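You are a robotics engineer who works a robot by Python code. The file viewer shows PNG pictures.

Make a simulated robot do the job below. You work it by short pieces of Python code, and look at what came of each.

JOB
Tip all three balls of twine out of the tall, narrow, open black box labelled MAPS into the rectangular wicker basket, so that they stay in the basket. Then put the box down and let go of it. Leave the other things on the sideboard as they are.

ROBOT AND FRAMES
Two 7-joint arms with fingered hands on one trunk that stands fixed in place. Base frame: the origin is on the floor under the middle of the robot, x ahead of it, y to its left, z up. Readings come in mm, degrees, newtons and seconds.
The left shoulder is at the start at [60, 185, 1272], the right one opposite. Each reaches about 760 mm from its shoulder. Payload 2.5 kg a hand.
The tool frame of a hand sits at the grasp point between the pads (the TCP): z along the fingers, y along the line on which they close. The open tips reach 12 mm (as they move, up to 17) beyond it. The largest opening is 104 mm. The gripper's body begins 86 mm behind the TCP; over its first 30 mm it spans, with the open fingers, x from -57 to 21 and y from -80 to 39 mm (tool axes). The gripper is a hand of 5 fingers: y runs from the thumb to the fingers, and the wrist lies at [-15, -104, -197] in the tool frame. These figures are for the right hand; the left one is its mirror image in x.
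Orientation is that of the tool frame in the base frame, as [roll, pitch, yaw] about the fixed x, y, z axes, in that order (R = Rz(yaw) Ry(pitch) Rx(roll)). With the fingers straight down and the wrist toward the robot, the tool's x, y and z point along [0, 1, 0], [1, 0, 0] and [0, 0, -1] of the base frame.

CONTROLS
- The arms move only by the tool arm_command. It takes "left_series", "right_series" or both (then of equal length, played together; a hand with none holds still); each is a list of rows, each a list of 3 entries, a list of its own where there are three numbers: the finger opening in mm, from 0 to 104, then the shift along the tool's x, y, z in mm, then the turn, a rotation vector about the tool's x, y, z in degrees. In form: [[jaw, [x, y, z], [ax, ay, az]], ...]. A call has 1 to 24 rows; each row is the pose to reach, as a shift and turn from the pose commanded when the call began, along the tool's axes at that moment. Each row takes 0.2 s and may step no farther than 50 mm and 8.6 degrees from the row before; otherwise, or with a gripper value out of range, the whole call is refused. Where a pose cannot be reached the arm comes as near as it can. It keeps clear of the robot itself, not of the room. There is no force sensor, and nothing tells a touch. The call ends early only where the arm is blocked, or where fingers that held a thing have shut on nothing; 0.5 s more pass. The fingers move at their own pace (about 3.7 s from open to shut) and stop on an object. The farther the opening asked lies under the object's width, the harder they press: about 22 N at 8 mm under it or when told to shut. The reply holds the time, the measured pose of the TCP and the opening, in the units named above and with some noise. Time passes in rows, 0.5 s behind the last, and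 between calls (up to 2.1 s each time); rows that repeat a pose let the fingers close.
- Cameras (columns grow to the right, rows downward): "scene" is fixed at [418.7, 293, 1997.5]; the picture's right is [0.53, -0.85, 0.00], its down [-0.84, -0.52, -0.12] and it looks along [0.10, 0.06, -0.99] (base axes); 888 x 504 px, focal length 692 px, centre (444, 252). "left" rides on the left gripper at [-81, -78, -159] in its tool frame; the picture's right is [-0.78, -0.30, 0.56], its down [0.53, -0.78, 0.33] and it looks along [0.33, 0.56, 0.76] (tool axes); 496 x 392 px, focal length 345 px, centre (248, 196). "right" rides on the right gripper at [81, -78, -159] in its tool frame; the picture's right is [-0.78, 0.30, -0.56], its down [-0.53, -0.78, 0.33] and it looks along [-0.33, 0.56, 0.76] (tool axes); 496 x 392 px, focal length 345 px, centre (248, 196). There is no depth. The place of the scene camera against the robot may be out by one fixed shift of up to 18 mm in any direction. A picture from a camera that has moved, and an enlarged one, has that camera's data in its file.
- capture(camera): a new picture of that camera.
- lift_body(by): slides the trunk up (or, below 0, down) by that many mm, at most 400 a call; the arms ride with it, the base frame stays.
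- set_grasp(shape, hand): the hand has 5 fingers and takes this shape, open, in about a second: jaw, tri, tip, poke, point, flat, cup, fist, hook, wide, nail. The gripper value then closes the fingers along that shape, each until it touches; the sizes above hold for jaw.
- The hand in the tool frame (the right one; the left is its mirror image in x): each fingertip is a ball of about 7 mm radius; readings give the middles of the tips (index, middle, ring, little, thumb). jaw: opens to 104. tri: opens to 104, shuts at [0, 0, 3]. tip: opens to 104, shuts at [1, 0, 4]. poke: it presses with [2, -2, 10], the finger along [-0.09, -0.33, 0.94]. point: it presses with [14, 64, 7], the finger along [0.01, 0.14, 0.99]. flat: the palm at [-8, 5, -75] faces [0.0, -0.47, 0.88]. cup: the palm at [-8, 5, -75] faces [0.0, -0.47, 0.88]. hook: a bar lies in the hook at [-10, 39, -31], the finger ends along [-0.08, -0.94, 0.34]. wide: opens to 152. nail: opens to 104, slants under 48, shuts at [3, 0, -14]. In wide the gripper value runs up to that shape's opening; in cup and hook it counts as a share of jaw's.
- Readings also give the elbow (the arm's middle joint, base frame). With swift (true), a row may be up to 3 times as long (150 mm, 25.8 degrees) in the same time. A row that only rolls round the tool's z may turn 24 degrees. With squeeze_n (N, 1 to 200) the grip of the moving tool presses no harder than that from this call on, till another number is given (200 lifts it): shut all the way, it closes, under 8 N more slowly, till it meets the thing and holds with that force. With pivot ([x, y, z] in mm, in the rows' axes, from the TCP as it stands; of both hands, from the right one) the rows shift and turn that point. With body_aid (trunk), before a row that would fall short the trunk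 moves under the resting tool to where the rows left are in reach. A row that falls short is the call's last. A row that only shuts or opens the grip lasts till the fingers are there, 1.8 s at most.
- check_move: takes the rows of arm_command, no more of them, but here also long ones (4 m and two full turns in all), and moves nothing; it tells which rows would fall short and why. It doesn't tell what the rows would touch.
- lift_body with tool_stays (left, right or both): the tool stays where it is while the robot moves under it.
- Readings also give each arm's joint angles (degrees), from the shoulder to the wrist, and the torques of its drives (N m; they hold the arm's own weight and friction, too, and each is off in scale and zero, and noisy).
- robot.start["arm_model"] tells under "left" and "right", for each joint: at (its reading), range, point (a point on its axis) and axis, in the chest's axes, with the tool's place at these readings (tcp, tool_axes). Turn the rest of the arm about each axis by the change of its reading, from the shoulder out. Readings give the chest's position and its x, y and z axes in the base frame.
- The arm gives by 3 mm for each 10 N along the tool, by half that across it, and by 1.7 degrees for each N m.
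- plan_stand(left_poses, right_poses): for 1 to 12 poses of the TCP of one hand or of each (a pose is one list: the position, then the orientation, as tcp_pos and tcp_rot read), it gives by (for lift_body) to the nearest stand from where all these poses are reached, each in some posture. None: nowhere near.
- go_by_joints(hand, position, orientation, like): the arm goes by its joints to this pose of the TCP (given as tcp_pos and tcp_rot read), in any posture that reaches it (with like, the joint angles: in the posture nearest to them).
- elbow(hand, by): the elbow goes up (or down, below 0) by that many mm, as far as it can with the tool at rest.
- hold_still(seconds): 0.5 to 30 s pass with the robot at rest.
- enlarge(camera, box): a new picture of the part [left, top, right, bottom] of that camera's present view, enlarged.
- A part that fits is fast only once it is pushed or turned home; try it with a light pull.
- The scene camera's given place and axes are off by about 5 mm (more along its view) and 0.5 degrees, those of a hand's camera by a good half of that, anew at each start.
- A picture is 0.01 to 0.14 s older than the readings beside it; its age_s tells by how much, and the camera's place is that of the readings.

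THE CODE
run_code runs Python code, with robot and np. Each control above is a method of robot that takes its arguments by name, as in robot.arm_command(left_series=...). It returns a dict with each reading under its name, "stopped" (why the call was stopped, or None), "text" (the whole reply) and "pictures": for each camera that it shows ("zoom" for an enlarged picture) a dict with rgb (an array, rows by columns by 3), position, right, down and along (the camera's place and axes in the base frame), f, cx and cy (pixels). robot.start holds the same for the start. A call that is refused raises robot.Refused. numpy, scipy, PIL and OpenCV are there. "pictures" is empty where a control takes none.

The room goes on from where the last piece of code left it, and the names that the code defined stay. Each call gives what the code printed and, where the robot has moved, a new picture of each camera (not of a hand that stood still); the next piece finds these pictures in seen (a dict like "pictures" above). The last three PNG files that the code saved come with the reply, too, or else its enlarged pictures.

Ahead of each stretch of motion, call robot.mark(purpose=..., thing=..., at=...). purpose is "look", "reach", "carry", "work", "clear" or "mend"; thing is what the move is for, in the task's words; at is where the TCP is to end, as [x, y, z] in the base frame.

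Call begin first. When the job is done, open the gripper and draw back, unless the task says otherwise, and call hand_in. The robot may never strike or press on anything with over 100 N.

Request:
begin()

```text
The code runs in /workdir/runs/start0.
clock: 0.0
left_tcp_pos: [304.3, 432.0, 1238.7]
left_tcp_rot: [180.0, 0.0, 89.8]
left_gripper_width: 103.5
left_shape: jaw
left_fingertips: [[-6.5, 58.2, 3.3], [11.3, 59.0, 4.3], [27.7, 60.2, 0.5], [42.7, 56.7, -19.0], [0.6, -59.6, 2.2]]
left_joint angles: [-9.5, 74.6, 65.8, 109.2, 85.7, -110.6, 5.4]
left_joint torques: [2.62, 8.69, 3.35, -0.66, -0.09, 0.71, -0.05]
left_elbow: [59.3, 448.3, 1216.1]
right_tcp_pos: [513.2, 7.4, 1297.6]
right_tcp_rot: [-180.0, 0.0, 89.9]
right_gripper_width: 103.9
right_shape: jaw
right_fingertips: [[5.2, 57.5, 3.4], [-10.5, 59.2, 3.9], [-27.4, 59.4, 0.5], [-43.3, 57.6, -19.1], [0.4, -59.1, 1.7]]
right_joint angles: [113.3, 11.5, -75.3, 73.1, -106.4, 97.2, -121.2]
right_joint torques: [11.62, 0.09, 3.78, -0.69, -0.66, -0.32, -0.11]
right_elbow: [305.2, -218.8, 1381.7]
trunk travel left (down, up): [-667.0, 273.0]
chest position: [0.3, -1.5, 1270.9]
chest axes: [[1.0, 0.0, 0.0], [0.0, 1.0, 0.0], [0.0, 0.0, 1.0]]
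at 0 s; pictures: scene, right, left
```

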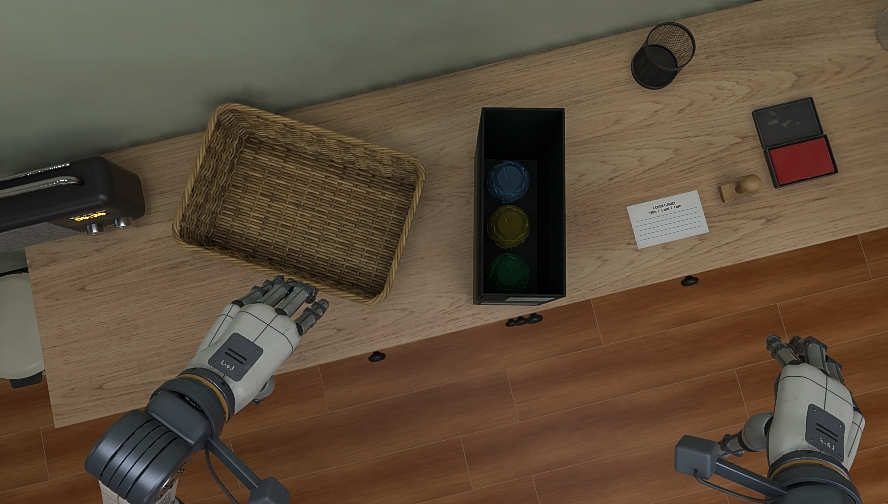

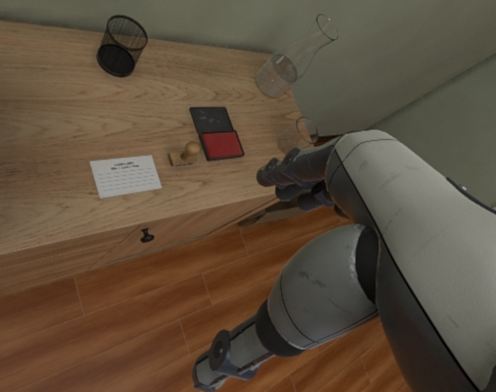

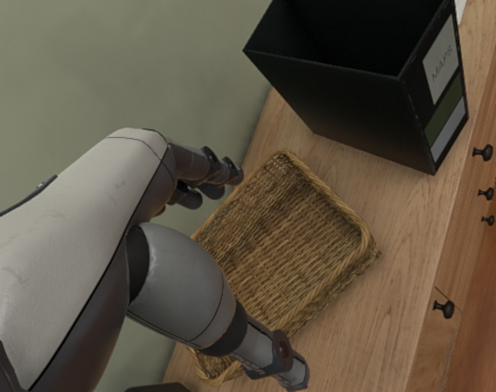

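```python
import json
s=robot.start
print(s.keys())
for k,v in s['pictures'].items():
    print(k,{a:(b if a!='rgb' else b.shape) for a,b in v.items()})
print(json.dumps(s['arm_model']))
z1=robot.enlarge(camera='scene',box=[420,80,640,330])
z2=robot.enlarge(camera='left',box=[230,0,496,210])
z3=robot.enlarge(camera='scene',box=[150,80,450,330])
for z in (z1,z2,z3): print({a:(b if a!='rgb' else b.shape) for a,b in z['pictures']['zoom'].items()})
```

```text
dict_keys(['stopped', 'text', 'clock', 'left_tcp_pos', 'left_tcp_rot', 'left_gripper_width', 'left_shape', 'left_fingertips', 'left_joint angles', 'left_joint torques', 'left_elbow', 'right_tcp_pos', 'right_tcp_rot', 'right_gripper_width', 'right_shape', 'right_fingertips', 'right_joint angles', 'right_joint torques', 'right_elbow', 'trunk travel left (down, up)', 'chest position', 'chest axes', 'pictures', 'arm_model'])
scene {'position': array([ 418.7,  293. , 1997.5]), 'right': array([ 0.5278, -0.8494,  0.    ]), 'down': array([-0.8431, -0.5239, -0.1208]), 'along': array([ 0.1026,  0.0638, -0.9927]), 'f': 692.4, 'cx': 444.0, 'cy': 252.0, 'age_s': 0.046, 'rgb': (504, 888, 3)}
right {'position': array([ 434.2,   86.1, 1454. ]), 'right': array([ 0.2957, -0.7757,  0.5577]), 'down': array([-0.7768, -0.535 , -0.3323]), 'along': array([ 0.5561, -0.3348, -0.7606]), 'f': 344.8, 'cx': 248.0, 'cy': 196.0, 'age_s': 0.021, 'rgb': (392, 496, 3)}
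left {'position': array([ 226.1,  351. , 1399.8]), 'right': array([-0.2962, -0.7765, -0.5562]), 'down': array([-0.7767,  0.5348, -0.3328]), 'along': array([ 0.5558,  0.3335, -0.7615]), 'f': 344.8, 'cx': 248.0, 'cy': 196.0, 'age_s': 0.019, 'rgb': (392, 496, 3)}
{"left": {"at": [-9.47, 74.61, 65.84, 109.17, 85.68, -110.61, 5.37], "range": [[-66.0, 170.0], [-23.0, 147.0], [-147.0, 147.0], [2.0, 144.0], [-164.0, 164.0], [-115.0, 115.0], [-172.0, 172.0]], "point": [[60.0, 126.2, 0.0], [60.0, 185.0, 0.0], [56.5, 263.1, -21.2], [59.2, 450.2, -54.7], [106.2, 462.6, 15.7], [200.4, 447.1, 164.5], [233.5, 447.1, 120.6]], "axis": [[0.0, -1.0, 0.0], [0.9864, 0.0, -0.1645], [0.0437, -0.9641, 0.2618], [0.8351, -0.1086, -0.5393], [-0.5323, 0.0879, -0.842], [-0.0756, -0.9956, -0.0561], [-0.6019, 0.0007, 0.7986]], "slides": [false, false, false, false, false, false, false], "tcp": [304.8, 432.0, -32.7], "tool_axes": [[0.0009, 1.0, -0.0002], [1.0, -0.0009, 0.0], [0.0, -0.0002, -1.0]]}, "right": {"at": [113.28, 11.51, -75.25, 73.1, -106.45, 97.2, -121.19], "range": [[-66.0, 170.0], [-23.0, 147.0], [-147.0, 147.0], [2.0, 144.0], [-164.0, 164.0], [-115.0, 115.0], [-172.0, 172.0]], "point": [[60.0, -126.2, 0.0], [60.0, -185.0, 0.0], [132.9, -201.2, 31.4], [304.5, -219.9, 110.8], [349.2, -158.7, 150.5], [408.4, -8.6, 222.8], [441.5, -8.6, 178.9]], "axis": [[0.0, -1.0, 0.0], [0.3953, 0.0, -0.9185], [0.9001, -0.1996, 0.3874], [-0.429, -0.2494, 0.8682], [0.3349, 0.8487, 0.4093], [-0.6832, 0.5179, -0.5148], [0.6018, 0.0, -0.7986]], "slides": [false, false, false, false, false, false, false], "tcp": [512.9, 6.4, 25.6], "tool_axes": [[0.0001, 1.0, 0.0], [1.0, -0.0001, 0.0], [0.0, 0.0, -1.0]]}}
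{'position': array([ 418.7,  293. , 1997.5]), 'right': array([ 0.5278, -0.8494,  0.    ]), 'down': array([-0.8431, -0.5239, -0.1208]), 'along': array([ 0.1026,  0.0638, -0.9927]), 'f': 1395.8, 'cx': 270.6, 'cy': 346.8, 'age_s': 0.046, 'rgb': (504, 888, 3)}
{'position': array([ 226.1,  351. , 1399.8]), 'right': array([-0.2962, -0.7765, -0.5562]), 'down': array([-0.7767,  0.5348, -0.3328]), 'along': array([ 0.5558,  0.3335, -0.7615]), 'f': 642.9, 'cx': 33.6, 'cy': 365.5, 'age_s': 0.019, 'rgb': (392, 496, 3)}
{'position': array([ 418.7,  293. , 1997.5]), 'right': array([ 0.5278, -0.8494,  0.    ]), 'down': array([-0.8431, -0.5239, -0.1208]), 'along': array([ 0.1026,  0.0638, -0.9927]), 'f': 1395.8, 'cx': 734.3, 'cy': 346.8, 'age_s': 0.046, 'rgb': (504, 888, 3)}
at 0 s; pictures: 002_zoom.png, 003_zoom.png, 004_zoom.png
```

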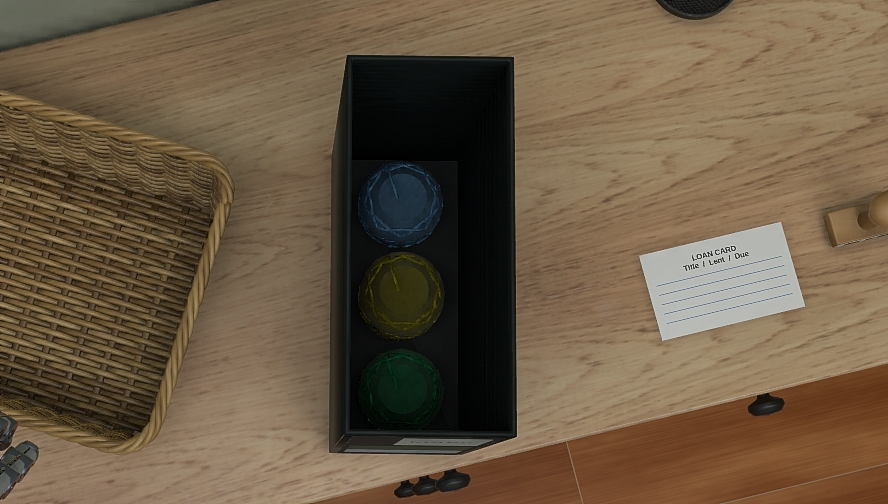

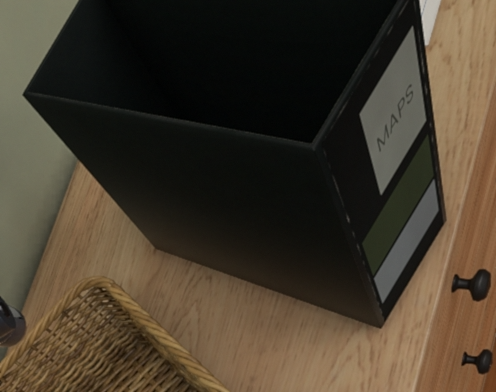

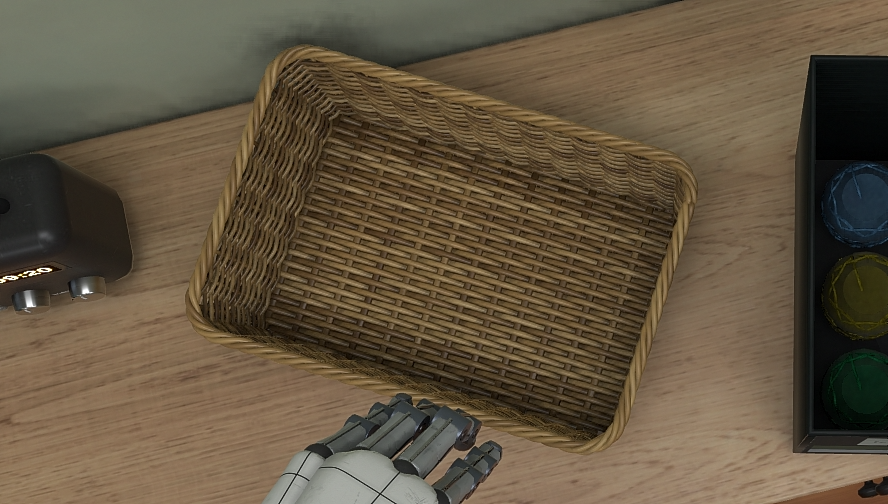

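```python
from scipy.spatial.transform import Rotation as Rot
from PIL import Image, ImageDraw
np.set_printoptions(precision=1,suppress=True,linewidth=150)
S=s['pictures']['scene'];L=s['pictures']['left'];Rr=s['pictures']['right']
Z1=z1['pictures']['zoom'];Z2=z2['pictures']['zoom'];Z3=z3['pictures']['zoom']
def ray(c,u,v):
    d=np.array(c['along'])+np.array(c['right'])*(u-c['cx'])/c['f']+np.array(c['down'])*(v-c['cy'])/c['f']
    return np.array(c['position'],float),d/np.linalg.norm(d)
def tri(*obs):
    A=np.zeros((3,3));b=np.zeros(3);rs=[ray(*o) for o in obs]
    for p,d in rs:
        M=np.eye(3)-np.outer(d,d);A+=M;b+=M@p
    x=np.linalg.solve(A,b)
    return x,[round(float(np.linalg.norm(np.cross(x-p,d))),1) for p,d in rs]
def onz(c,u,v,z):
    p,d=ray(c,u,v);return p+d*(z-p[2])/d[2]
def proj(c,x):
    d=np.array(x)-c['position'];z=d@c['along']
    return np.array([c['cx']+c['f']*(d@c['right'])/z,c['cy']+c['f']*(d@c['down'])/z])
print('TFL',tri((Z1,347,55),(Z2,24,94)))
print('TNL',tri((Z1,345,433),(Z2,316,146)))
print('BNL',tri((Z1,329.5,452),(Z2,381,327)))
print('BFL',tri((Z1,332,158),(Z2,156,248)))
print('card',tri((S,627,206),(Rr,90,161)),tri((S,697,190),(Rr,152,155)),tri((S,709,232),(Rr,162,188)),tri((S,638,249),(Rr,99,197)))
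print('knob',tri((S,376,357),(L,447,310)), tri((S,690,282),(Rr,147,238)))
def up(c,box,k,name,g=1):
    a=c['rgb'].astype(float)/255
    a=(a**g*255).astype(np.uint8)
    im=Image.fromarray(a).crop(box);im=im.resize((im.width*k,im.height*k),Image.LANCZOS);im.save(name)
z4=robot.enlarge(camera='left',box=[150,130,420,392]);Z4=z4['pictures']['zoom']
up(Z4,(0,0,496,392),2,'a.png',.8)
up(Z2,(0,0,496,392),2,'b.png',.5)
up(Z1,(280,20,580,490),2,'c.png',.5)
```

```text
TFL (array([ 716.4,  416.3, 1061.6]), [0.6, 0.6])
TNL (array([ 492.4,  278.9, 1056.3]), [1.1, 1.1])
BNL (array([494. , 279.1, 768.3]), [0.3, 0.3])
BFL (array([717.4, 416.3, 781.8]), [2.1, 2.1])
card (array([791.6, 136.9, 756.8]), [3.6, 3.6]) (array([888.6,  40.8, 751.8]), [1.2, 1.2]) (array([836.6, -18.8, 738.3]), [1.6, 1.6]) (array([731.5,  82.3, 762.9]), [4.5, 4.5])
knob (array([312.1, 389.9, 596.5]), [3.0, 3.0]) (array([777.1, -74.2, 578.2]), [4.0, 4.0])
at 0 s; pictures: a.png, b.png, c.png
```

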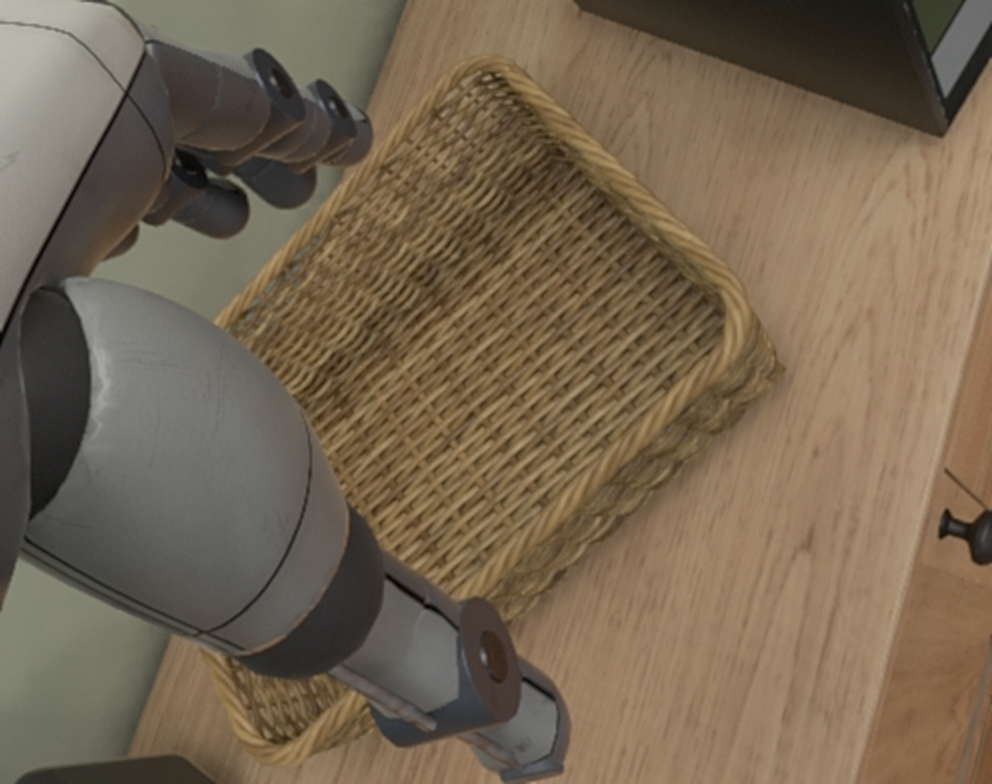

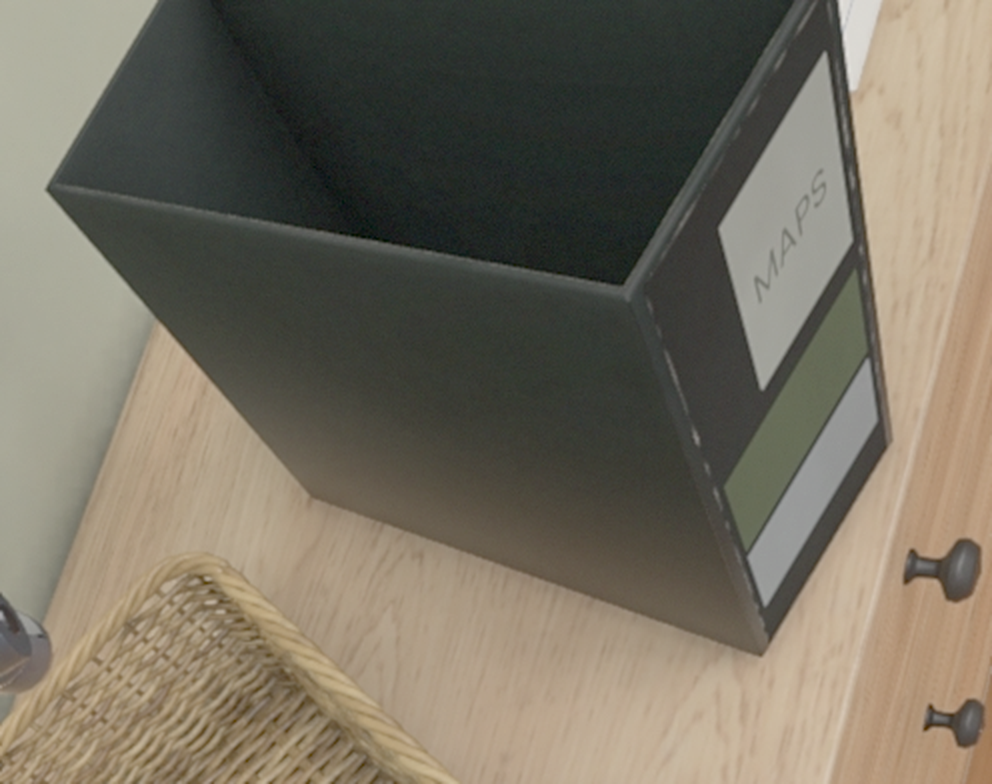

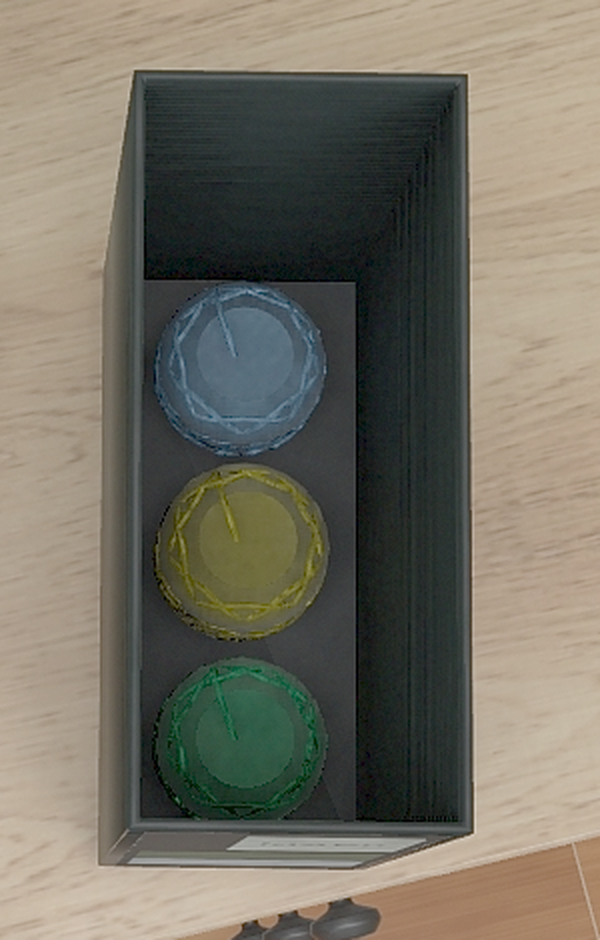

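```python
zt=1058
c=[onz(Z1,*p,zt) for p in [(347,55),(513.7,57),(516.7,437),(343.5,435)]]
print(np.array(c)); print([np.linalg.norm(c[i]-c[(i+1)%4]) for i in range(4)])
print('BNR',onz(Z2,446,221,768),'BNL',onz(Z2,381,328,768),'BFL',onz(Z2,156,249,768))
print('basket far right', tri((Z3,688,166),(Z4,492/2,62/2)))
print('basket near right', tri((Z3,600,442),(Z4,744/2,320/2)))
print('basket near left', tri((Z3,196,323),(Z4,272/2,755/2)))
for z in (860,880):
  print(z,np.array([onz(Z3,*p,z) for p in [(688,166),(600,442),(196,323),(292,50)]]))
print('floor',np.array([onz(Z3,*p,772) for p in [(335,115),(268,330),(615,425),(675,220)]]))
print('back edge',np.array([onz(S,*p,765) for p in [(110,152),(400,85),(745,4)]]))
print('front edge',np.array([onz(S,*p,765) for p in [(56,427),(450,333),(887,228)]]))
print('balls',np.array([onz(Z1,*p,805) for p in [(400,204),(401,295),(400,392)]]), np.linalg.norm(onz(Z1,357,295,805)-onz(Z1,444,295,805)))
print('pen cup',onz(S,655,66,765),'radio',onz(S,145,190,765),onz(S,110,160,900))
print('base corner',onz(Z4,786/2,372/2,766))
```

```text
[[ 717.6  416.2 1058. ]
 [ 777.5  316.9 1058. ]
 [ 551.3  180.5 1058. ]
 [ 490.9  280.2 1058. ]]
[np.float64(115.9615890628674), np.float64(264.21469946045374), np.float64(116.52270354343575), np.float64(264.3158007172439)]
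BNR [553.3 178.6 768. ] BNL [493.4 279.9 768. ] BFL [727.2 420.5 768. ]
basket far right (array([639.3, 473. , 888.9]), [1.4, 1.4])
basket near right (array([412.3, 415.8, 886. ]), [0.8, 0.8])
basket near left (array([320.9, 730.3, 923.2]), [4.9, 4.9])
860 [[644.9 479.1 860. ]
 [412.2 417.8 860. ]
 [319.3 752.7 860. ]
 [553.5 815.7 860. ]]
880 [[640.9 475.8 880. ]
 [412.4 415.6 880. ]
 [321.  744.6 880. ]
 [551.2 806.5 880. ]]
floor [[534.1 789.2 772. ]
 [340.1 730.5 772. ]
 [431.3 424.3 772. ]
 [614.4 477.1 772. ]]
back edge [[ 380.5  987.1  765. ]
 [ 767.1  605.3  765. ]
 [1241.8  140.1  765. ]]
front edge [[ -70.6  783.7  765. ]
 [ 429.2  287.1  765. ]
 [1004.1 -282.4  765. ]]
balls [[707.9 340.  805. ]
 [639.8 297.7 805. ]
 [567.3 254.8 805. ]] 75.21660017351986
pen cup [1047.5  223.3  765. ] radio [356.2 892.4 765. ] [373.8 903.4 900. ]
base corner [415.7 426.  766. ]
at 0 s; pictures: none, as the robot has not moved
```

```python
from scipy.optimize import least_squares
AM=s['arm_model']
def fk(hand,q,chest=np.array([0.3,-1.5,1270.9]),pts=False):
    m=AM[hand];R=np.eye(3);t=np.zeros(3);P=[]
    for i in range(7):
        a=np.array(m['axis'][i]);a=a/np.linalg.norm(a);p=np.array(m['point'][i])
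        P.append(R@p+t+chest)
        Ri=Rot.from_rotvec(a*np.radians(q[i]-m['at'][i])).as_matrix()
        t=t+R@(p-Ri@p);R=R@Ri
    T=R@np.array(m['tcp'])+t+chest;RT=R@np.array(m['tool_axes']).T
    return (T,RT,P) if pts else (T,RT)
def ik(hand,p,R,q0,chest=np.array([0.3,-1.5,1270.9]),w=0.02):
    rg=np.array(AM[hand]['range']);q0=np.clip(q0,rg[:,0]+2.1,rg[:,1]-2.1)
    def f(q):
        T,RT=fk(hand,q,chest)
        return np.r_[T-p,3*np.degrees(Rot.from_matrix(RT@R.T).as_rotvec()),w*(q-q0)]
    r=least_squares(f,q0,bounds=(rg[:,0]+2,rg[:,1]-2))
    return r.x,np.linalg.norm(r.fun[:6])
def rpy(R): return Rot.from_matrix(R).as_euler('xyz',degrees=True)
def Rm(e): return Rot.from_euler('xyz',e,degrees=True).as_matrix()
def Ra(a,d): return Rot.from_rotvec(np.array(a,float)/np.linalg.norm(a)*np.radians(d)).as_matrix()
ez=np.array([0,0,1.])
u=np.array([np.cos(np.radians(31.05)),np.sin(np.radians(31.05)),0]);l=np.cross(ez,u)
N0=np.array([521.8,229.8,1058.])  # top of near face, middle
RB0=np.c_[u,l,ez]
# left tool: z=u, y=left, x=y cross z = down (index up)
Rh=np.c_[np.cross(l,u),l,u]
print(Rh)
qL=np.array(s['left_joint angles'])
for pit in (0,15,30,45):
  for yaw in (0,10):
    R=Ra(l,pit)@Ra(ez,yaw)@Rh
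    p=N0+25*u-40*ez
    q,e=ik('left',p,R,qL)
    print(pit,yaw,q,round(e,1),fk('left',q,pts=True)[2][3],fk('left',q,pts=True)[2][5],rpy(R))
z5=robot.enlarge(camera='scene',box=[660,320,888,504]);z6=robot.enlarge(camera='scene',box=[70,260,350,504])
```

```text
[[ 0.  -0.5  0.9]
 [ 0.   0.9  0.5]
 [-1.   0.   0. ]]
solution.py:74: UserWarning: Gimbal lock detected. Setting third angle to zero since it is not possible to uniquely determine all angles.
0 0 [ 19.5 -10.  -14.1  73.3 -89.9 -82.8 170. ] 21.5 [ 167.2  131.8 1027.6] [ 417.1   57.3 1029.3] [-31.1  90.    0. ]
0 10 [ 26.  -12.1 -13.6  65.1 -89.9 -92.  170. ] 31.3 [ 193.2  122.3 1043. ] [ 441.6   43.4 1037.8] [-41.  90.   0.]
15 0 [  31.     5.4  -38.8   73.7  -56.4 -104.9  168.2] 0.1 [ 212.7  196.3 1047.5] [ 430.5   53.  1054.6] [-180.    75.  -148.9]
15 10 [  34.9   -6.4  -26.2   57.3  -70.  -104.5  170. ] 0.1 [ 228.1  144.5 1062. ] [ 464.7   35.6 1049.2] [ 170.   75. -149.]
30 0 [  33.5    4.   -32.8   78.3  -48.6 -108.7  152.4] 0.0 [ 223.6  191.5 1055.1] [ 444.3   61.3 1103.6] [-180.    60.  -148.9]
30 10 [  40.2   -1.6  -32.5   62.3  -52.3 -113.   156.8] 0.1 [ 247.2  165.1 1075.8] [ 476.8   42.8 1093.1] [ 170.    60.  -148.9]
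45 0 [  38.3    1.1  -25.2   76.9  -43.2 -113.   138.2] 0.0 [ 242.1  180.1 1070.2] [ 468.5   75.9 1146.8] [-180.    45.  -148.9]
45 10 [  43.2   -6.6  -19.9   61.1  -55.  -113.   140.2] 0.1 [ 257.2  145.7 1088.9] [ 498.1   55.6 1131.9] [ 170.   45. -149.]
at 0 s; pictures: 006_zoom.png, 007_zoom.png
```

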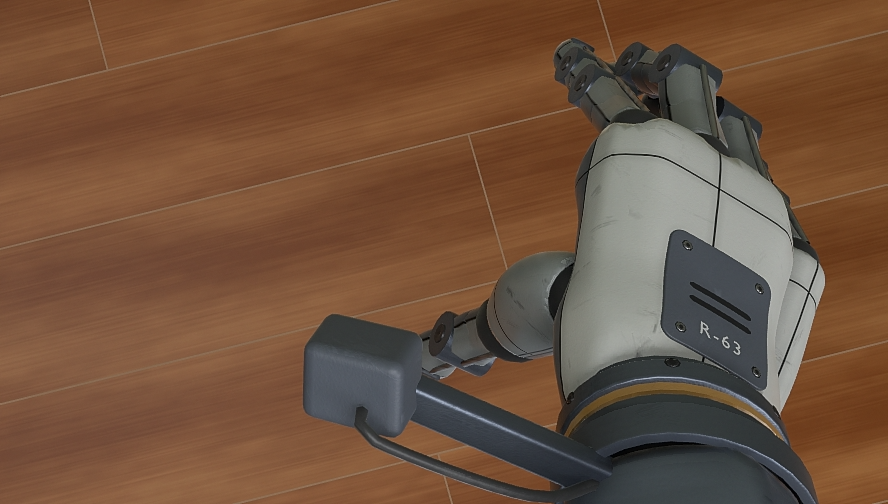

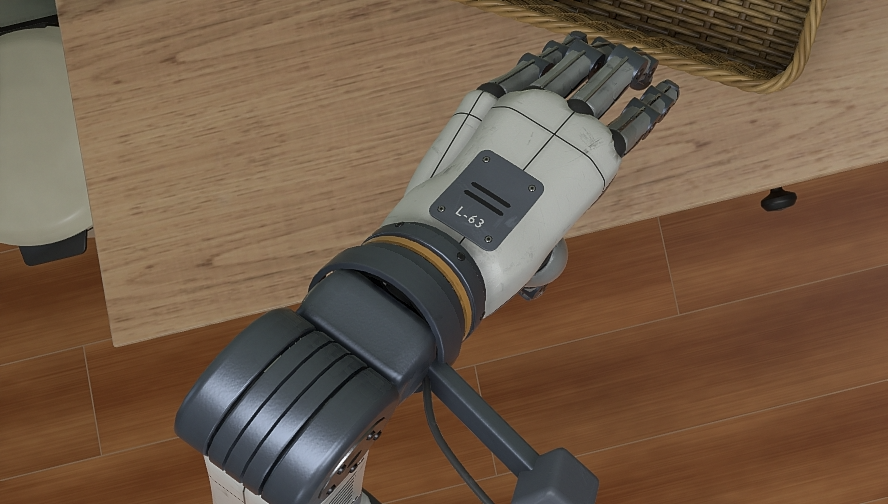

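```python
Z5=z5['pictures']['zoom']
Z7=robot.enlarge(camera='right',box=[170,110,430,392])['pictures']['zoom']
up(Z7,(0,0,496,392),2,'a.png',.6)
up(Z5,(400,20,720,400),3,'b.png',.7)
```

```text
at 0 s; pictures: a.png, b.png
```

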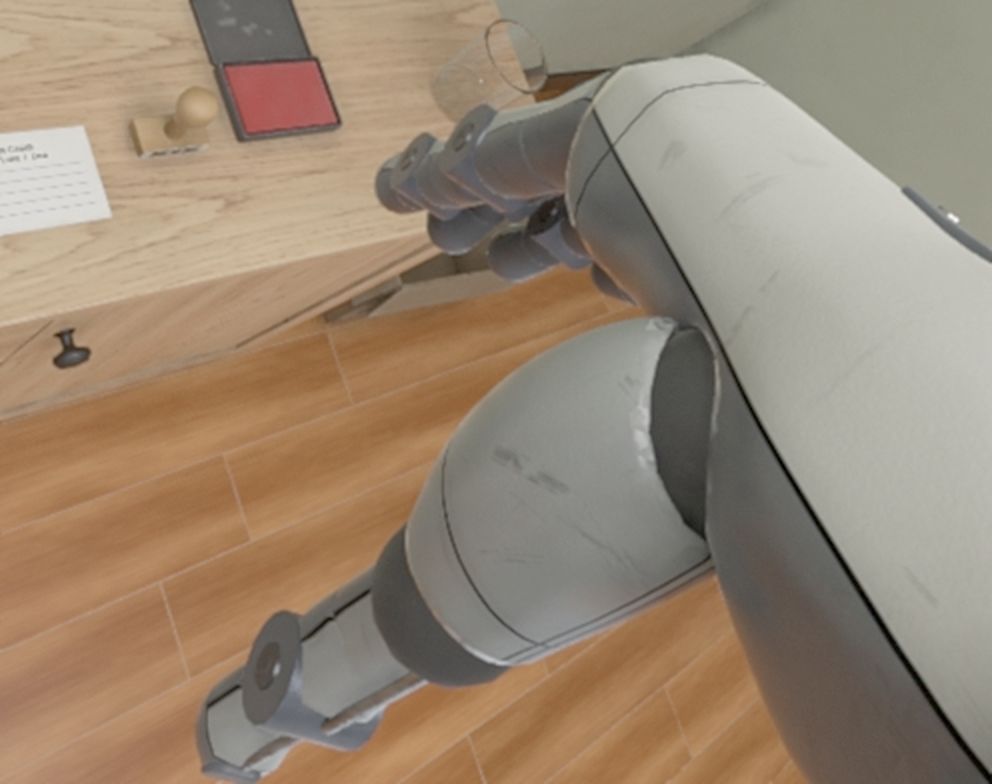

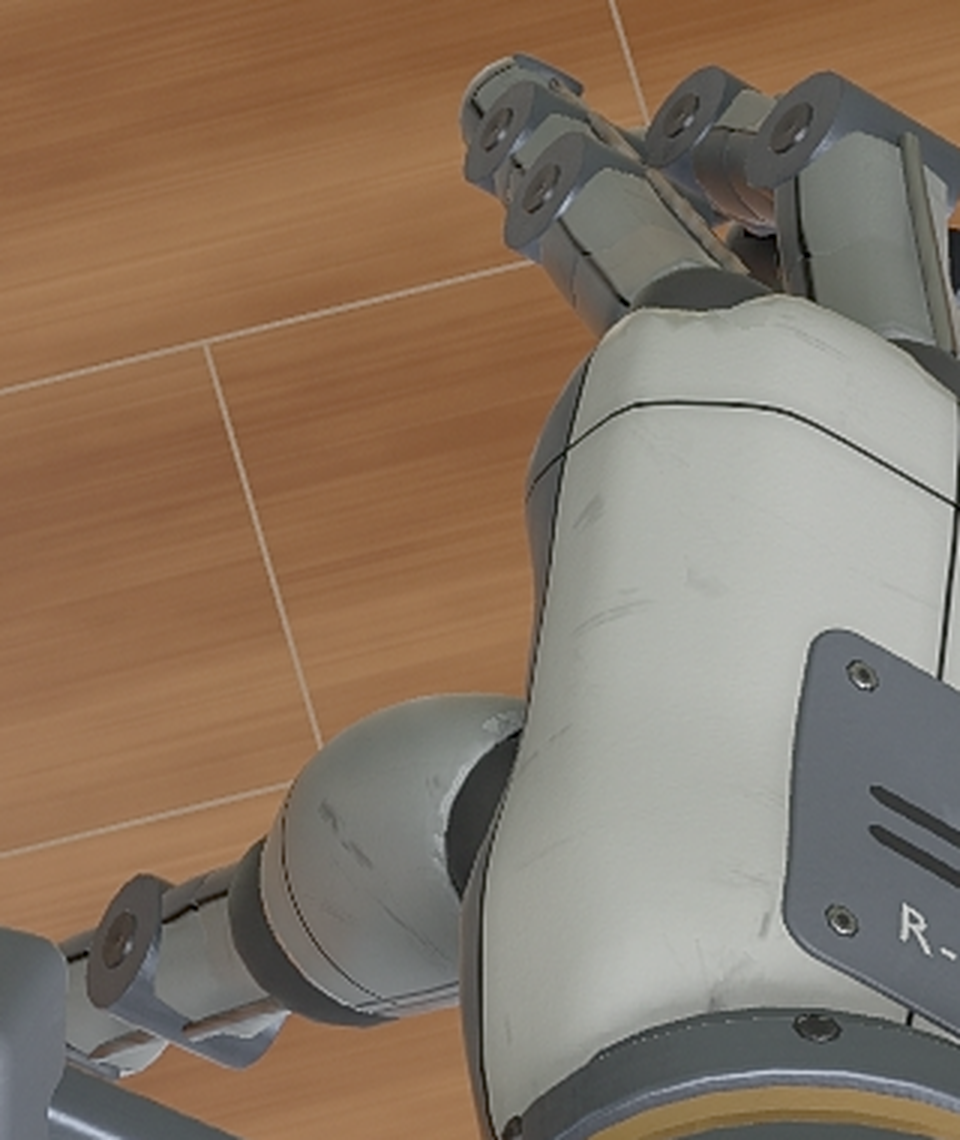

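```python
pr=np.array(s['right_tcp_pos']);RR=Rm(s['right_tcp_rot'])
for n,a,b in [('thumbIP',(268,666),(119,940)),('idxPIP',(464,137),(541,187)),('idxDIP',(408,160),(497,128)),('thumbMCP',(455,600),(330,925)),('thumbbase',(690,330),(522,730))]:
    x,e=tri((Z7,a[0]/2,a[1]/2),(Z5,400+b[0]/3,20+b[1]/3))
    print(n,RR.T@(x-pr),e)
def overlay(c,pts,name,k=2,g=.7,lines=(),box=None):
    a=((c['rgb']/255.)**g*255).astype(np.uint8);im=Image.fromarray(a);im=im.resize((im.width*k,im.height*k),Image.LANCZOS);d=ImageDraw.Draw(im)
    for p in pts:
        x,y=proj(c,p)*k;d.ellipse([x-3,y-3,x+3,y+3],outline=(255,0,0),width=2)
    for p,q in lines:
        if (p-c['position'])@c['along']>10 and (q-c['position'])@c['along']>10:
            d.line([*(proj(c,p)*k),*(proj(c,q)*k)],fill=(0,255,0),width=1)
    if box: im=im.crop([b*k for b in box])
    im.save(name)
tipsR=[pr+RR@np.array(t) for t in s['right_fingertips']]
pl=np.array(s['left_tcp_pos']);RL=Rm(s['left_tcp_rot'])
tipsL=[pl+RL@np.array(t) for t in s['left_fingertips']]
overlay(Z5,tipsR+[Rr['position']],'a.png',1);overlay(Z7,tipsR,'b.png');overlay(z6['pictures']['zoom'],tipsL+[L['position'],fk('left',qL,pts=True)[2][5]],'c.png',1)
```

```text
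thumbIP [-30.9 -34.6  57.9] [4.6, 4.6]
idxPIP [  1.   65.6 -14.6] [1.4, 1.4]
idxDIP [-2.  75.8 13.8] [0.9, 0.9]
thumbMCP [-17.7 -27.6 -22.8] [5.2, 5.2]
thumbbase [  0.6  -3.9 -81.7] [4.4, 4.4]
at 0 s; pictures: a.png, b.png, c.png
```

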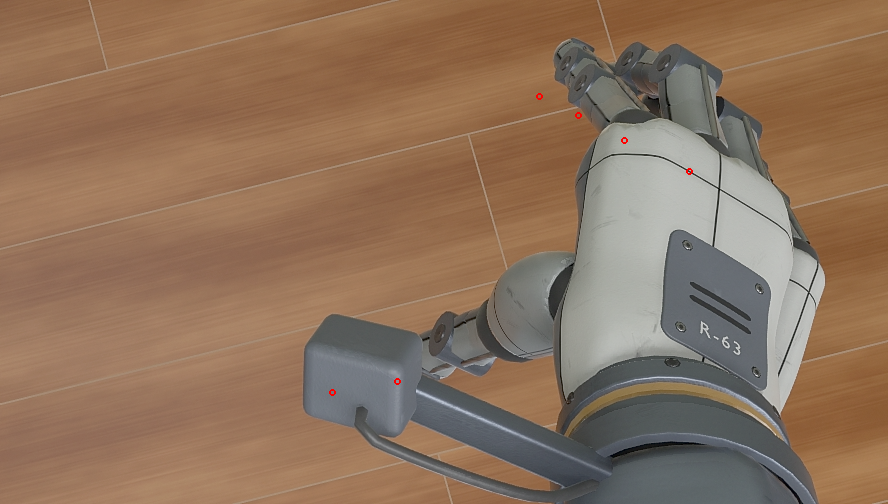

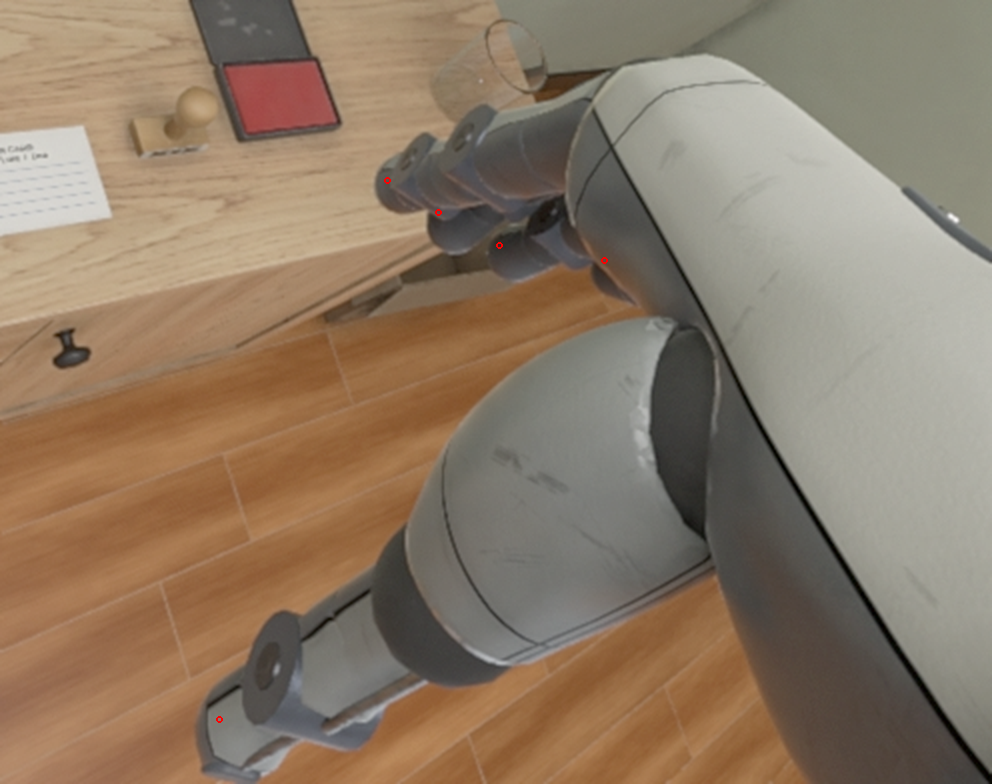

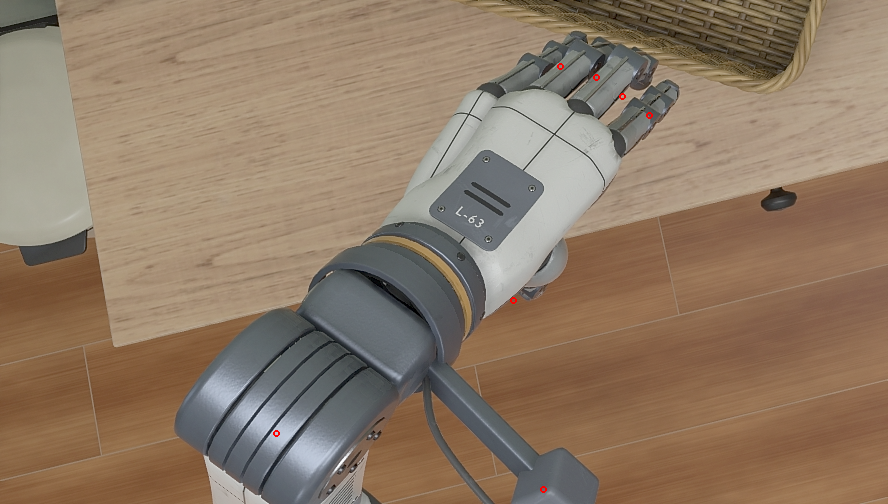

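```python
Z6=z6['pictures']['zoom']
def adj(c,x):
    c=dict(c);R=Rot.from_rotvec(np.radians(x[3:6])).as_matrix()
    c['position']=c['position']+x[:3]
    for k in('right','down','along'):c[k]=R@c[k]
    return c
known=[(Z5,570,56,tipsR[0]),(Z6,667,92,tipsL[0]),(Z6,531,286,tipsL[4]),(Z5,432,358,tipsR[4])]
knownR=[(Z7,401/2,186/2,tipsR[0]),(Z7,455/2,227/2,tipsR[1]),(Z7,517/2,254/2,tipsR[2]),(Z7,234/2,735/2,tipsR[4])]
def boxpts(b):
    uu=np.array([np.cos(np.radians(b[3])),np.sin(np.radians(b[3])),0]);ll=np.cross(ez,uu)
    return lambda a,y,h: b[:3]+a*b[4]*uu+y*b[5]/2*ll-h*b[6]*ez
def res(x):
    xs,xl,xr,b=x[:6],x[6:12],x[12:18],x[18:25]
    r=list(xs[:3]/12)+list(xs[3:]/.4)+list(xl[:3]/2)+list(xl[3:]/.3)+list(xr[:3]/2)+list(xr[3:]/.3)
    for c,uu,vv,p in known: r+=list((proj(adj(c,xs),p)-[uu,vv])/5)
    for c,uu,vv,p in knownR: r+=list((proj(adj(c,xr),p)-[uu,vv])/3)
    B=boxpts(b)
    for k,px in [((1,1,0),(347,55)),((1,-1,0),(513.7,57)),((0,-1,0),(516.7,437)),((0,1,0),(343.5,435)),((0,1,1),(329.5,452))]: r+=list((proj(adj(Z1,xs),B(*k))-px)/1)
    for k,px in [((1,1,0),(23,94)),((0,1,0),(315,147)),((0,1,1),(381,328)),((0,-1,1),(446,221)),((1,1,1),(156,248.5))]: r+=list((proj(adj(Z2,xl),B(*k))-px)/1)
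    for a,bb in [((627,206),(90,161)),((697,190),(152,155)),((709,232),(162,188)),((638,249),(99,197))]:
        p=onz(adj(S,xs),*a,b[2]-b[6]+.5);r+=list((proj(adj(Rr,xr),p)-bb)/1)
    return np.array(r)
x0=np.r_[np.zeros(18),521.8,229.8,1058,31,264,116,292]
r=least_squares(res,x0);print(r.x,r.fun);print(np.sqrt(np.diag(np.linalg.inv(r.jac.T@r.jac))))
XS,XL,XR,BX=r.x[:6],r.x[6:12],r.x[12:18],r.x[18:]
for n,a,b in [('thumbIP',(268,666),(119,940)),('idxPIP',(464,137),(541,187)),('idxDIP',(408,160),(497,128)),('thumbMCP',(455,600),(330,925)),('thumbbase',(690,330),(522,730))]:
    x,e=tri((adj(Z7,XR),a[0]/2,a[1]/2),(adj(Z5,XS),400+b[0]/3,20+b[1]/3))
    print(n,RR.T@(x-pr),e)
print('basket far right', tri((adj(Z3,XS),688,166),(adj(Z4,XL),492/2,62/2)))
print('basket near right', tri((adj(Z3,XS),600,442),(adj(Z4,XL),744/2,320/2)))
```

```text
[ -10.3    0.5   -7.6    0.1    0.2   -0.3   -1.1    0.7    0.7   -0.3    0.    -0.1    1.3    2.1   -1.     0.2    0.3    0.3  504.2  233.5 1076.4
   30.8  256.4  112.2  269.9] [-0.9  0.  -0.6  0.2  0.6 -0.7 -0.5  0.4  0.3 -0.9  0.1 -0.3  0.6  1.  -0.5  0.7  0.8  1.1  0.4  1.6 -0.7  0.9 -0.6 -0.6 -0.5 -1.1  0.2  0.5 -0.3
 -1.  -0.5  0.   0.2 -0.4  0.2  0.1 -0.3 -0.  -0.4 -0.2  1.1 -0.4 -0.5  0.4 -0.3 -0.5 -0.3  0.6  0.2  0.5  0.4 -0.9  0.1  0.3 -0.5 -0.5 -0.5 -0.1
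 -0.  -0.2  0.5  1.2]
[2.4 2.7 2.8 0.2 0.2 0.2 1.6 1.5 1.9 0.1 0.2 0.2 1.  1.1 1.3 0.2 0.2 0.2 1.3 1.1 3.8 0.2 1.6 0.9 3. ]
thumbIP [ 11.5 -53.  -23.8] [0.6, 0.6]
idxPIP [ 15.   44.6 -34.6] [0.1, 0.1]
idxDIP [ 12.8  53.6 -10.1] [0.1, 0.1]
thumbMCP [  5.  -41.9 -53.9] [0.5, 0.5]
thumbbase [ 15.5 -18.9 -95.4] [0.1, 0.1]
basket far right (array([619.5, 467.2, 911.8]), [3.3, 3.3])
basket near right (array([398.6, 411.5, 920.6]), [1.2, 1.2])
at 0 s; pictures: none, as the robot has not moved
```

```python
Sc=adj(S,XS);Z3c=adj(Z3,XS)
ZT=806.
rim=np.array([onz(Z3c,*p,916) for p in [(696,162),(603,450),(188,326),(286,44)]]);print(rim,rim.mean(0),[np.linalg.norm(rim[i]-rim[i-1]) for i in range(4)])
flo=np.array([onz(Z3c,*p,812) for p in [(335,115),(268,330),(615,425),(675,220)]]);print(flo,flo.mean(0))
be=np.array([onz(Sc,*p,ZT) for p in [(110,152),(400,85),(745,4)]]);fe=np.array([onz(Sc,*p,ZT) for p in [(56,427),(450,333),(887,228)]])
nw=np.cross(ez,be[2]-be[0]);nw/=np.linalg.norm(nw);print(nw*100,be@nw,fe@nw)
print('radio',onz(Sc,145,190,ZT),onz(Sc,110,160,950))
u=np.array([np.cos(np.radians(BX[3])),np.sin(np.radians(BX[3])),0]);l=np.cross(ez,u);N0=BX[:3].copy();RB0=np.c_[u,l,ez];Rh=np.c_[-ez,l,u]
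BL,BW,BH=BX[4:]
def Rbox(psi,phi,th): return Ra(ez,psi)@Ra([1,0,0],-phi)@Ra([0,1,0],th)
for dz in (0,-100,-200):
 ch=np.array([0.3,-1.5,1270.9+dz])
 for gam in (-10,0):
  Rrel=RB0.T@Ra(l,gam)@Rh
  G=N0+20*u-45*ez
  keys=[(G,31,0,0),(G+[0,0,110],31,0,25),(np.array([470,350,1130]),31,45,25),(np.array([400,510,1030]),31,85,25),(np.array([385,540,1010]),31,110,25),(np.array([385,560,1010]),31,135,25)]
  for name,q in (('A',np.array([30,5,-38,74,-56,-105,160.])),('B',np.array([20,5,-30,75,110,95,0.]))):
    print(dz,gam,name)
    for i in range(len(keys)-1):
      for t in np.linspace(0,1,9):
        k=[a*(1-t)+b*t for a,b in zip(keys[i],keys[i+1])]
        q,e=ik('left',k[0],Rbox(*k[1:])@Rrel,q,ch)
        if t==1 or (i==0 and t==0): print('   ',k[2],k[3],q,round(e,1),fk('left',q,ch,True)[2][3],fk('left',q,ch,True)[2][5])
```

```text
-4.9 -20.5  81.  -90.  -86.4 170. ] 38.2 [ 148.8  153.6 1016.7] [ 392.    60.4 1028.5]
    0.0 25.0 [ 26.3 -12.9 -15.1  96.4 -82.9 -92.9 135.5] 0.0 [ 193.8  118.  1044.6] [ 408.5   54.2 1177.9]
    45.0 25.0 [ 21.9 -12.6  13.2 127.1 -44.3 -89.6 135.5] 0.0 [ 177.   129.  1032.7] [ 328.1  208.7 1229.7]
    85.0 25.0 [ 18.    2.2  65.6 113.3  21.8 -86.3 129.7] 0.0 [ 151.3  211.9 1017.4] [ 219.4  433.3 1137.2]
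    110.0 25.0 [ 21.6   9.8  80.   96.8  39.  -93.6 132.4] 0.0 [ 160.3  249.1 1028. ] [ 182.3  499.9 1095.6]
    135.0 25.0 [ 26.   17.8  89.4  79.5  48.6 -99.8 139.6] 0.0 [ 170.5  284.9 1045.3] [ 167.1  545.3 1058. ]
0 -10 B
    0.0 0.0 [ 24.8   2.2 -36.1  63.5  99.2 100.1  11.6] 0.0 [ 188.5  182.2 1032.4] [410.9  55.6 982.5]
    0.0 25.0 [ 31.9   0.9 -28.4  96.5 111.1 107.8 -40.7] 0.0 [ 217.8  178.4 1050.7] [ 408.5   54.2 1178. ]
    45.0 25.0 [ 19.5   2.8   4.6 127.  144.2  99.9 -32.2] 0.0 [ 169.   198.1 1023.3] [ 328.1  208.8 1229.7]
    85.0 25.0 [  76.6   -0.   110.5  113.3  162.    88.5 -111.2] 0.0 [ 321.4  202.1 1201.5] [ 219.3  433.3 1137.2]
    110.0 25.0 [  74.7   19.2  119.2   96.8  159.1  102.8 -101.5] 0.0 [ 298.1  288.9 1195.8] [ 182.3  499.9 1095.6]
    135.0 25.0 [ 72.8  33.5 129.2  79.4 155.9 110.1 -87.3] 0.0 [ 263.6  345.4 1194.8] [ 167.   545.3 1058. ]
0 0 A
    0.0 0.0 [ 16.3  -8.2 -17.3  78.8 -89.9 -85.9 170. ] 12.8 [ 153.6  139.1 1020.6] [ 400.3   55.5 1032. ]
    0.0 25.0 [ 30.5 -17.8  -9.8  96.7 -81.6 -95.2 124. ] 0.0 [ 207.3   97.7 1060.3] [ 416.5   58.9 1211.1]
    45.0 25.0 [ 29.8 -16.4  22.1 127.8 -40.4 -95.  118.3] 0.0 [ 206.1  114.3 1053.5] [ 324.   233.6 1253.1]
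    85.0 25.0 [ 30.8   4.6  76.9 107.5  18.6 -99.1 109.7] 0.0 [ 201.2  224.5 1043.3] [ 210.3  466.4 1140.1]
    110.0 25.0 [  33.5   15.2   91.6   87.4   30.3 -106.   113.1] 0.0 [ 200.7  273.4 1057.6] [ 174.2  531.5 1084.3]
    135.0 25.0 [  35.6   24.9  102.4   66.7   36.2 -109.8  120.5] 0.0 [ 194.6  314.7 1075.8] [ 162.9  570.2 1034.5]
0 0 B
    0.0 0.0 [ 22.9   2.4 -33.6  73.4 104.   99.2  -1.6] 0.0 [ 180.9  183.6 1028.4] [ 406.1   52.7 1016.5]
    0.0 25.0 [ 35.7  -1.3 -25.   96.7 115.1 112.3 -50.8] 0.0 [ 232.6  168.8 1062.5] [ 416.5   59.  1211.2]
    45.0 25.0 [ 24.7  -0.2  12.3 127.8 150.1 105.1 -47.2] 0.0 [ 191.   186.9 1033.8] [ 324.   233.7 1253.2]
    85.0 25.0 [  69.9    5.3  105.1  107.4  162.    99.3 -111.2] 0.0 [ 309.4  227.7 1174.2] [ 210.2  466.4 1140.1]
    110.0 25.0 [  67.8   23.9  117.8   87.3  161.9  109.8 -103.3] 0.0 [ 278.7  309.3 1172. ] [ 174.2  531.4 1084.2]
    135.0 25.0 [ 66.5  39.5 134.6  66.7 155.4 113.  -92.6] 0.0 [ 237.6  366.2 1178.7] [ 162.9  570.2 1034.5]
-100 -10 A
    0.0 0.0 [  26.9    5.5  -34.9   84.9  -81.4 -101.1  170. ] 0.0 [197.  197.8 937.6] [410.9  55.6 982.4]
    0.0 25.0 [  44.7   -2.2  -25.5   99.9  -71.2 -111.2  122.2] 0.0 [262.8 164.6 992.1] [ 408.5   54.1 1177.9]
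    45.0 25.0 [  41.6   -2.9    7.6  126.3  -45.7 -111.   128.3] 0.0 [254.2 172.3 982.3] [ 328.1  208.7 1229.7]
    85.0 25.0 [  41.8    5.7   67.8  120.5    3.9 -108.3  121.7] 0.0 [243.9 228.9 977.1] [ 219.4  433.3 1137.2]
    110.0 25.0 [  39.7   15.    80.4  107.    24.2 -113.   135.5] 0.0 [226.2 272.3 976.2] [ 182.3  499.9 1095.6]
    135.0 25.0 [  38.2   21.4   87.1   93.1   40.4 -113.   151.6] 0.0 [212.  300.7 979.7] [ 167.1  545.3 1058. ]
-100 -10 B
    0.0 0.0 [ 26.7   5.1 -34.4  84.9  98.1 100.6 -10.1] 0.0 [196.2 196.5 937.1] [410.9  55.6 982.4]
    0.0 25.0 [ 44.5  -2.7 -25.  100.  108.3 110.7 -58. ] 0.0 [262.  162.6 991.5] [ 408.5   54.2 1178. ]
    45.0 25.0 [ 41.7  -3.4   7.9 126.2 133.9 110.6 -52.1] 0.0 [254.4 170.1 982.6] [ 328.1  208.8 1229.7]
    85.0 25.0 [ 66.   -0.8  82.4 120.4 162.  105.  -85.1] 0.0 [ 308.4  199.6 1063.6] [ 219.3  433.3 1137.2]
    110.0 25.0 [ 80.4  15.6 101.3 107.  155.9 113.  -88.9] 0.0 [ 310.9  275.  1124.6] [ 182.3  499.9 1095.6]
    135.0 25.0 [ 96.1  33.  116.1  93.  139.7 113.  -87.7] 0.0 [ 276.6  345.8 1185.1] [ 167.   545.3 1058. ]
-100 0 A
    0.0 0.0 [  31.9   10.1  -41.    90.8  -68.  -109.9  160.5] 0.0 [215.  217.8 951.3] [ 406.1   52.7 1016.4]
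    0.0 25.0 [  48.7   -7.9  -18.9   97.5  -72.2 -113.   111.8] 0.0 [ 273.1  140.1 1009.1] [ 416.5   58.9 1211.1]
    45.0 25.0 [  49.6   -9.1   17.2  124.9  -47.3 -113.   111.3] 0.0 [ 276.4  146.8 1011.9] [ 324.   233.6 1253.1]
    85.0 25.0 [  69.7    6.4   85.   114.2  -20.7 -113.    84.6] 0.0 [ 310.5  233.3 1080.2] [ 210.3  466.4 1140.1]
    110.0 25.0 [  90.7   25.4  108.3   98.5  -38.9 -113.    73.5] 0.0 [ 296.1  316.5 1167.6] [ 174.2  531.5 1084.3]
    135.0 25.0 [  99.2   42.6  123.2   83.3  -49.8 -113.    81.5] 0.0 [ 247.1  378.6 1190. ] [ 162.9  570.3 1034.5]
-100 0 B
    0.0 0.0 [ 27.2   3.7 -32.3  90.8 103.5 102.1 -22.1] 0.0 [198.8 190.3 938.3] [ 406.1   52.7 1016.5]
    0.0 25.0 [ 48.7  -7.8 -18.8  97.5 107.8 113.  -68.2] 0.0 [ 273.1  140.4 1009.1] [ 416.5   59.  1211.2]
    45.0 25.0 [ 49.6  -9.   17.3 124.9 132.8 113.  -68.7] 0.0 [ 276.4  147.1 1011.8] [ 324.   233.7 1253.1]
    85.0 25.0 [ 69.5   6.4  84.9 114.1 159.5 113.  -95.3] 0.0 [ 310.3  233.4 1079.6] [ 210.2  466.4 1140.1]
    110.0 25.0 [  90.6   25.4  108.3   98.5  141.2  113.  -106.5] 0.0 [ 296.2  316.4 1167.2] [ 174.2  531.4 1084.2]
    135.0 25.0 [ 99.1  42.6 123.2  83.2 130.3 113.  -98.5] 0.0 [ 247.2  378.5 1189.8] [ 162.9  570.2 1034.5]
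-200 -10 A
    0.0 0.0 [  40.    11.6  -41.1   96.2  -73.  -109.3  153.1] 0.0 [243.6 224.9 875.9] [410.9  55.6 982.4]
    0.0 25.0 [  61.4   -5.7  -21.7   95.3  -72.3 -113.   109.2] 0.0 [304.4 149.5 958.7] [ 408.5   54.1 1178. ]
    45.0 25.0 [  65.5   -9.8   12.2  116.7  -59.9 -113.   112.7] 0.0 [311.3 141.6 978.3] [ 328.1  208.7 1229.7]
    85.0 25.0 [  80.4    3.7   69.   119.   -35.1 -113.    96.4] 0.0 [ 326.   219.4 1033. ] [ 219.4  433.3 1137.2]
    110.0 25.0 [ 100.6   15.4   89.6  109.1  -44.4 -113.    91.1] 0.0 [ 311.1  274.3 1117.9] [ 182.3  499.9 1095.6]
    135.0 25.0 [ 114.1   28.4  101.4   98.1  -51.5 -113.    98.8] 0.0 [ 270.3  329.  1160.7] [ 167.1  545.3 1058. ]
-200 -10 B
    0.0 0.0 [ 34.7   4.6 -32.1  96.3  98.6 100.4 -29. ] 0.0 [228.1 194.4 858.7] [410.9  55.6 982.4]
    0.0 25.0 [ 61.   -6.4 -20.9  95.3 106.8 112.1 -71.1] 0.0 [303.5 146.1 957.8] [ 408.5   54.2 1178. ]
    45.0 25.0 [ 65.5  -9.8  12.2 116.7 120.2 113.  -67.3] 0.0 [311.3 141.8 978.2] [ 328.1  208.8 1229.7]
    85.0 25.0 [ 80.3   3.7  69.  119.  145.  113.  -83.5] 0.0 [ 325.9  219.5 1032.7] [ 219.3  433.3 1137.2]
    110.0 25.0 [100.5  15.4  89.6 109.1 135.6 113.  -88.9] 0.0 [ 311.1  274.3 1117.6] [ 182.3  499.9 1095.6]
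    135.0 25.0 [114.1  28.3 101.4  98.1 128.6 113.  -81.2] 0.0 [ 270.4  329.  1160.4] [ 167.   545.3 1057.9]
-200 0 A
    0.0 0.0 [  42.4    9.6  -38.6   99.3  -68.  -112.9  142.4] 0.0 [252.7 216.1 883.1] [ 406.1   52.7 1016.4]
    0.0 25.0 [  66.   -12.8  -12.8   90.2  -76.7 -113.   100.2] 0.0 [307.8 119.2 981.9] [ 416.5   58.9 1211.2]
    45.0 25.0 [  74.4  -14.9   22.3  113.4  -64.2 -113.    98.9] 0.0 [ 318.5  121.3 1017.9] [ 324.   233.6 1253.1]
    85.0 25.0 [  93.5    7.3   77.   112.5  -46.3 -113.    78.7] 0.0 [ 324.9  237.3 1091.5] [ 210.3  466.4 1140.1]
    110.0 25.0 [ 109.    22.7   95.   101.5  -53.7 -113.    78. ] 0.0 [ 289.1  306.2 1147.9] [ 174.2  531.5 1084.3]
    135.0 25.0 [ 119.7   36.7  107.1   90.4  -58.9 -113.    87.9] 0.0 [ 241.4  360.1 1167.5] [ 162.9  570.3 1034.5]
-200 0 B
    0.0 0.0 [ 37.4   2.3 -30.3  99.3 103.6 104.2 -40.5] 0.0 [238.1 184.5 866.7] [ 406.1   52.7 1016.4]
    0.0 25.0 [ 66.  -12.8 -12.8  90.2 103.3 113.  -79.9] 0.0 [307.9 119.4 982. ] [ 416.5   59.  1211.2]
    45.0 25.0 [ 74.4 -14.9  22.3 113.4 115.9 113.  -81.1] 0.0 [ 318.5  121.5 1017.8] [ 324.   233.7 1253.1]
    85.0 25.0 [  93.4    7.4   77.   112.5  133.8  113.  -101.3] 0.0 [ 324.9  237.4 1091.1] [ 210.2  466.4 1140.1]
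    110.0 25.0 [ 108.9   22.7   95.   101.5  126.3  113.  -102. ] 0.0 [ 289.2  306.2 1147.6] [ 174.2  531.5 1084.2]
    135.0 25.0 [119.6  36.7 107.1  90.4 121.2 113.  -92.1] 0.0 [ 241.6  360.1 1167.3] [ 162.9  570.2 1034.5]
at 0 s; pictures: none, as the robot has not moved
```

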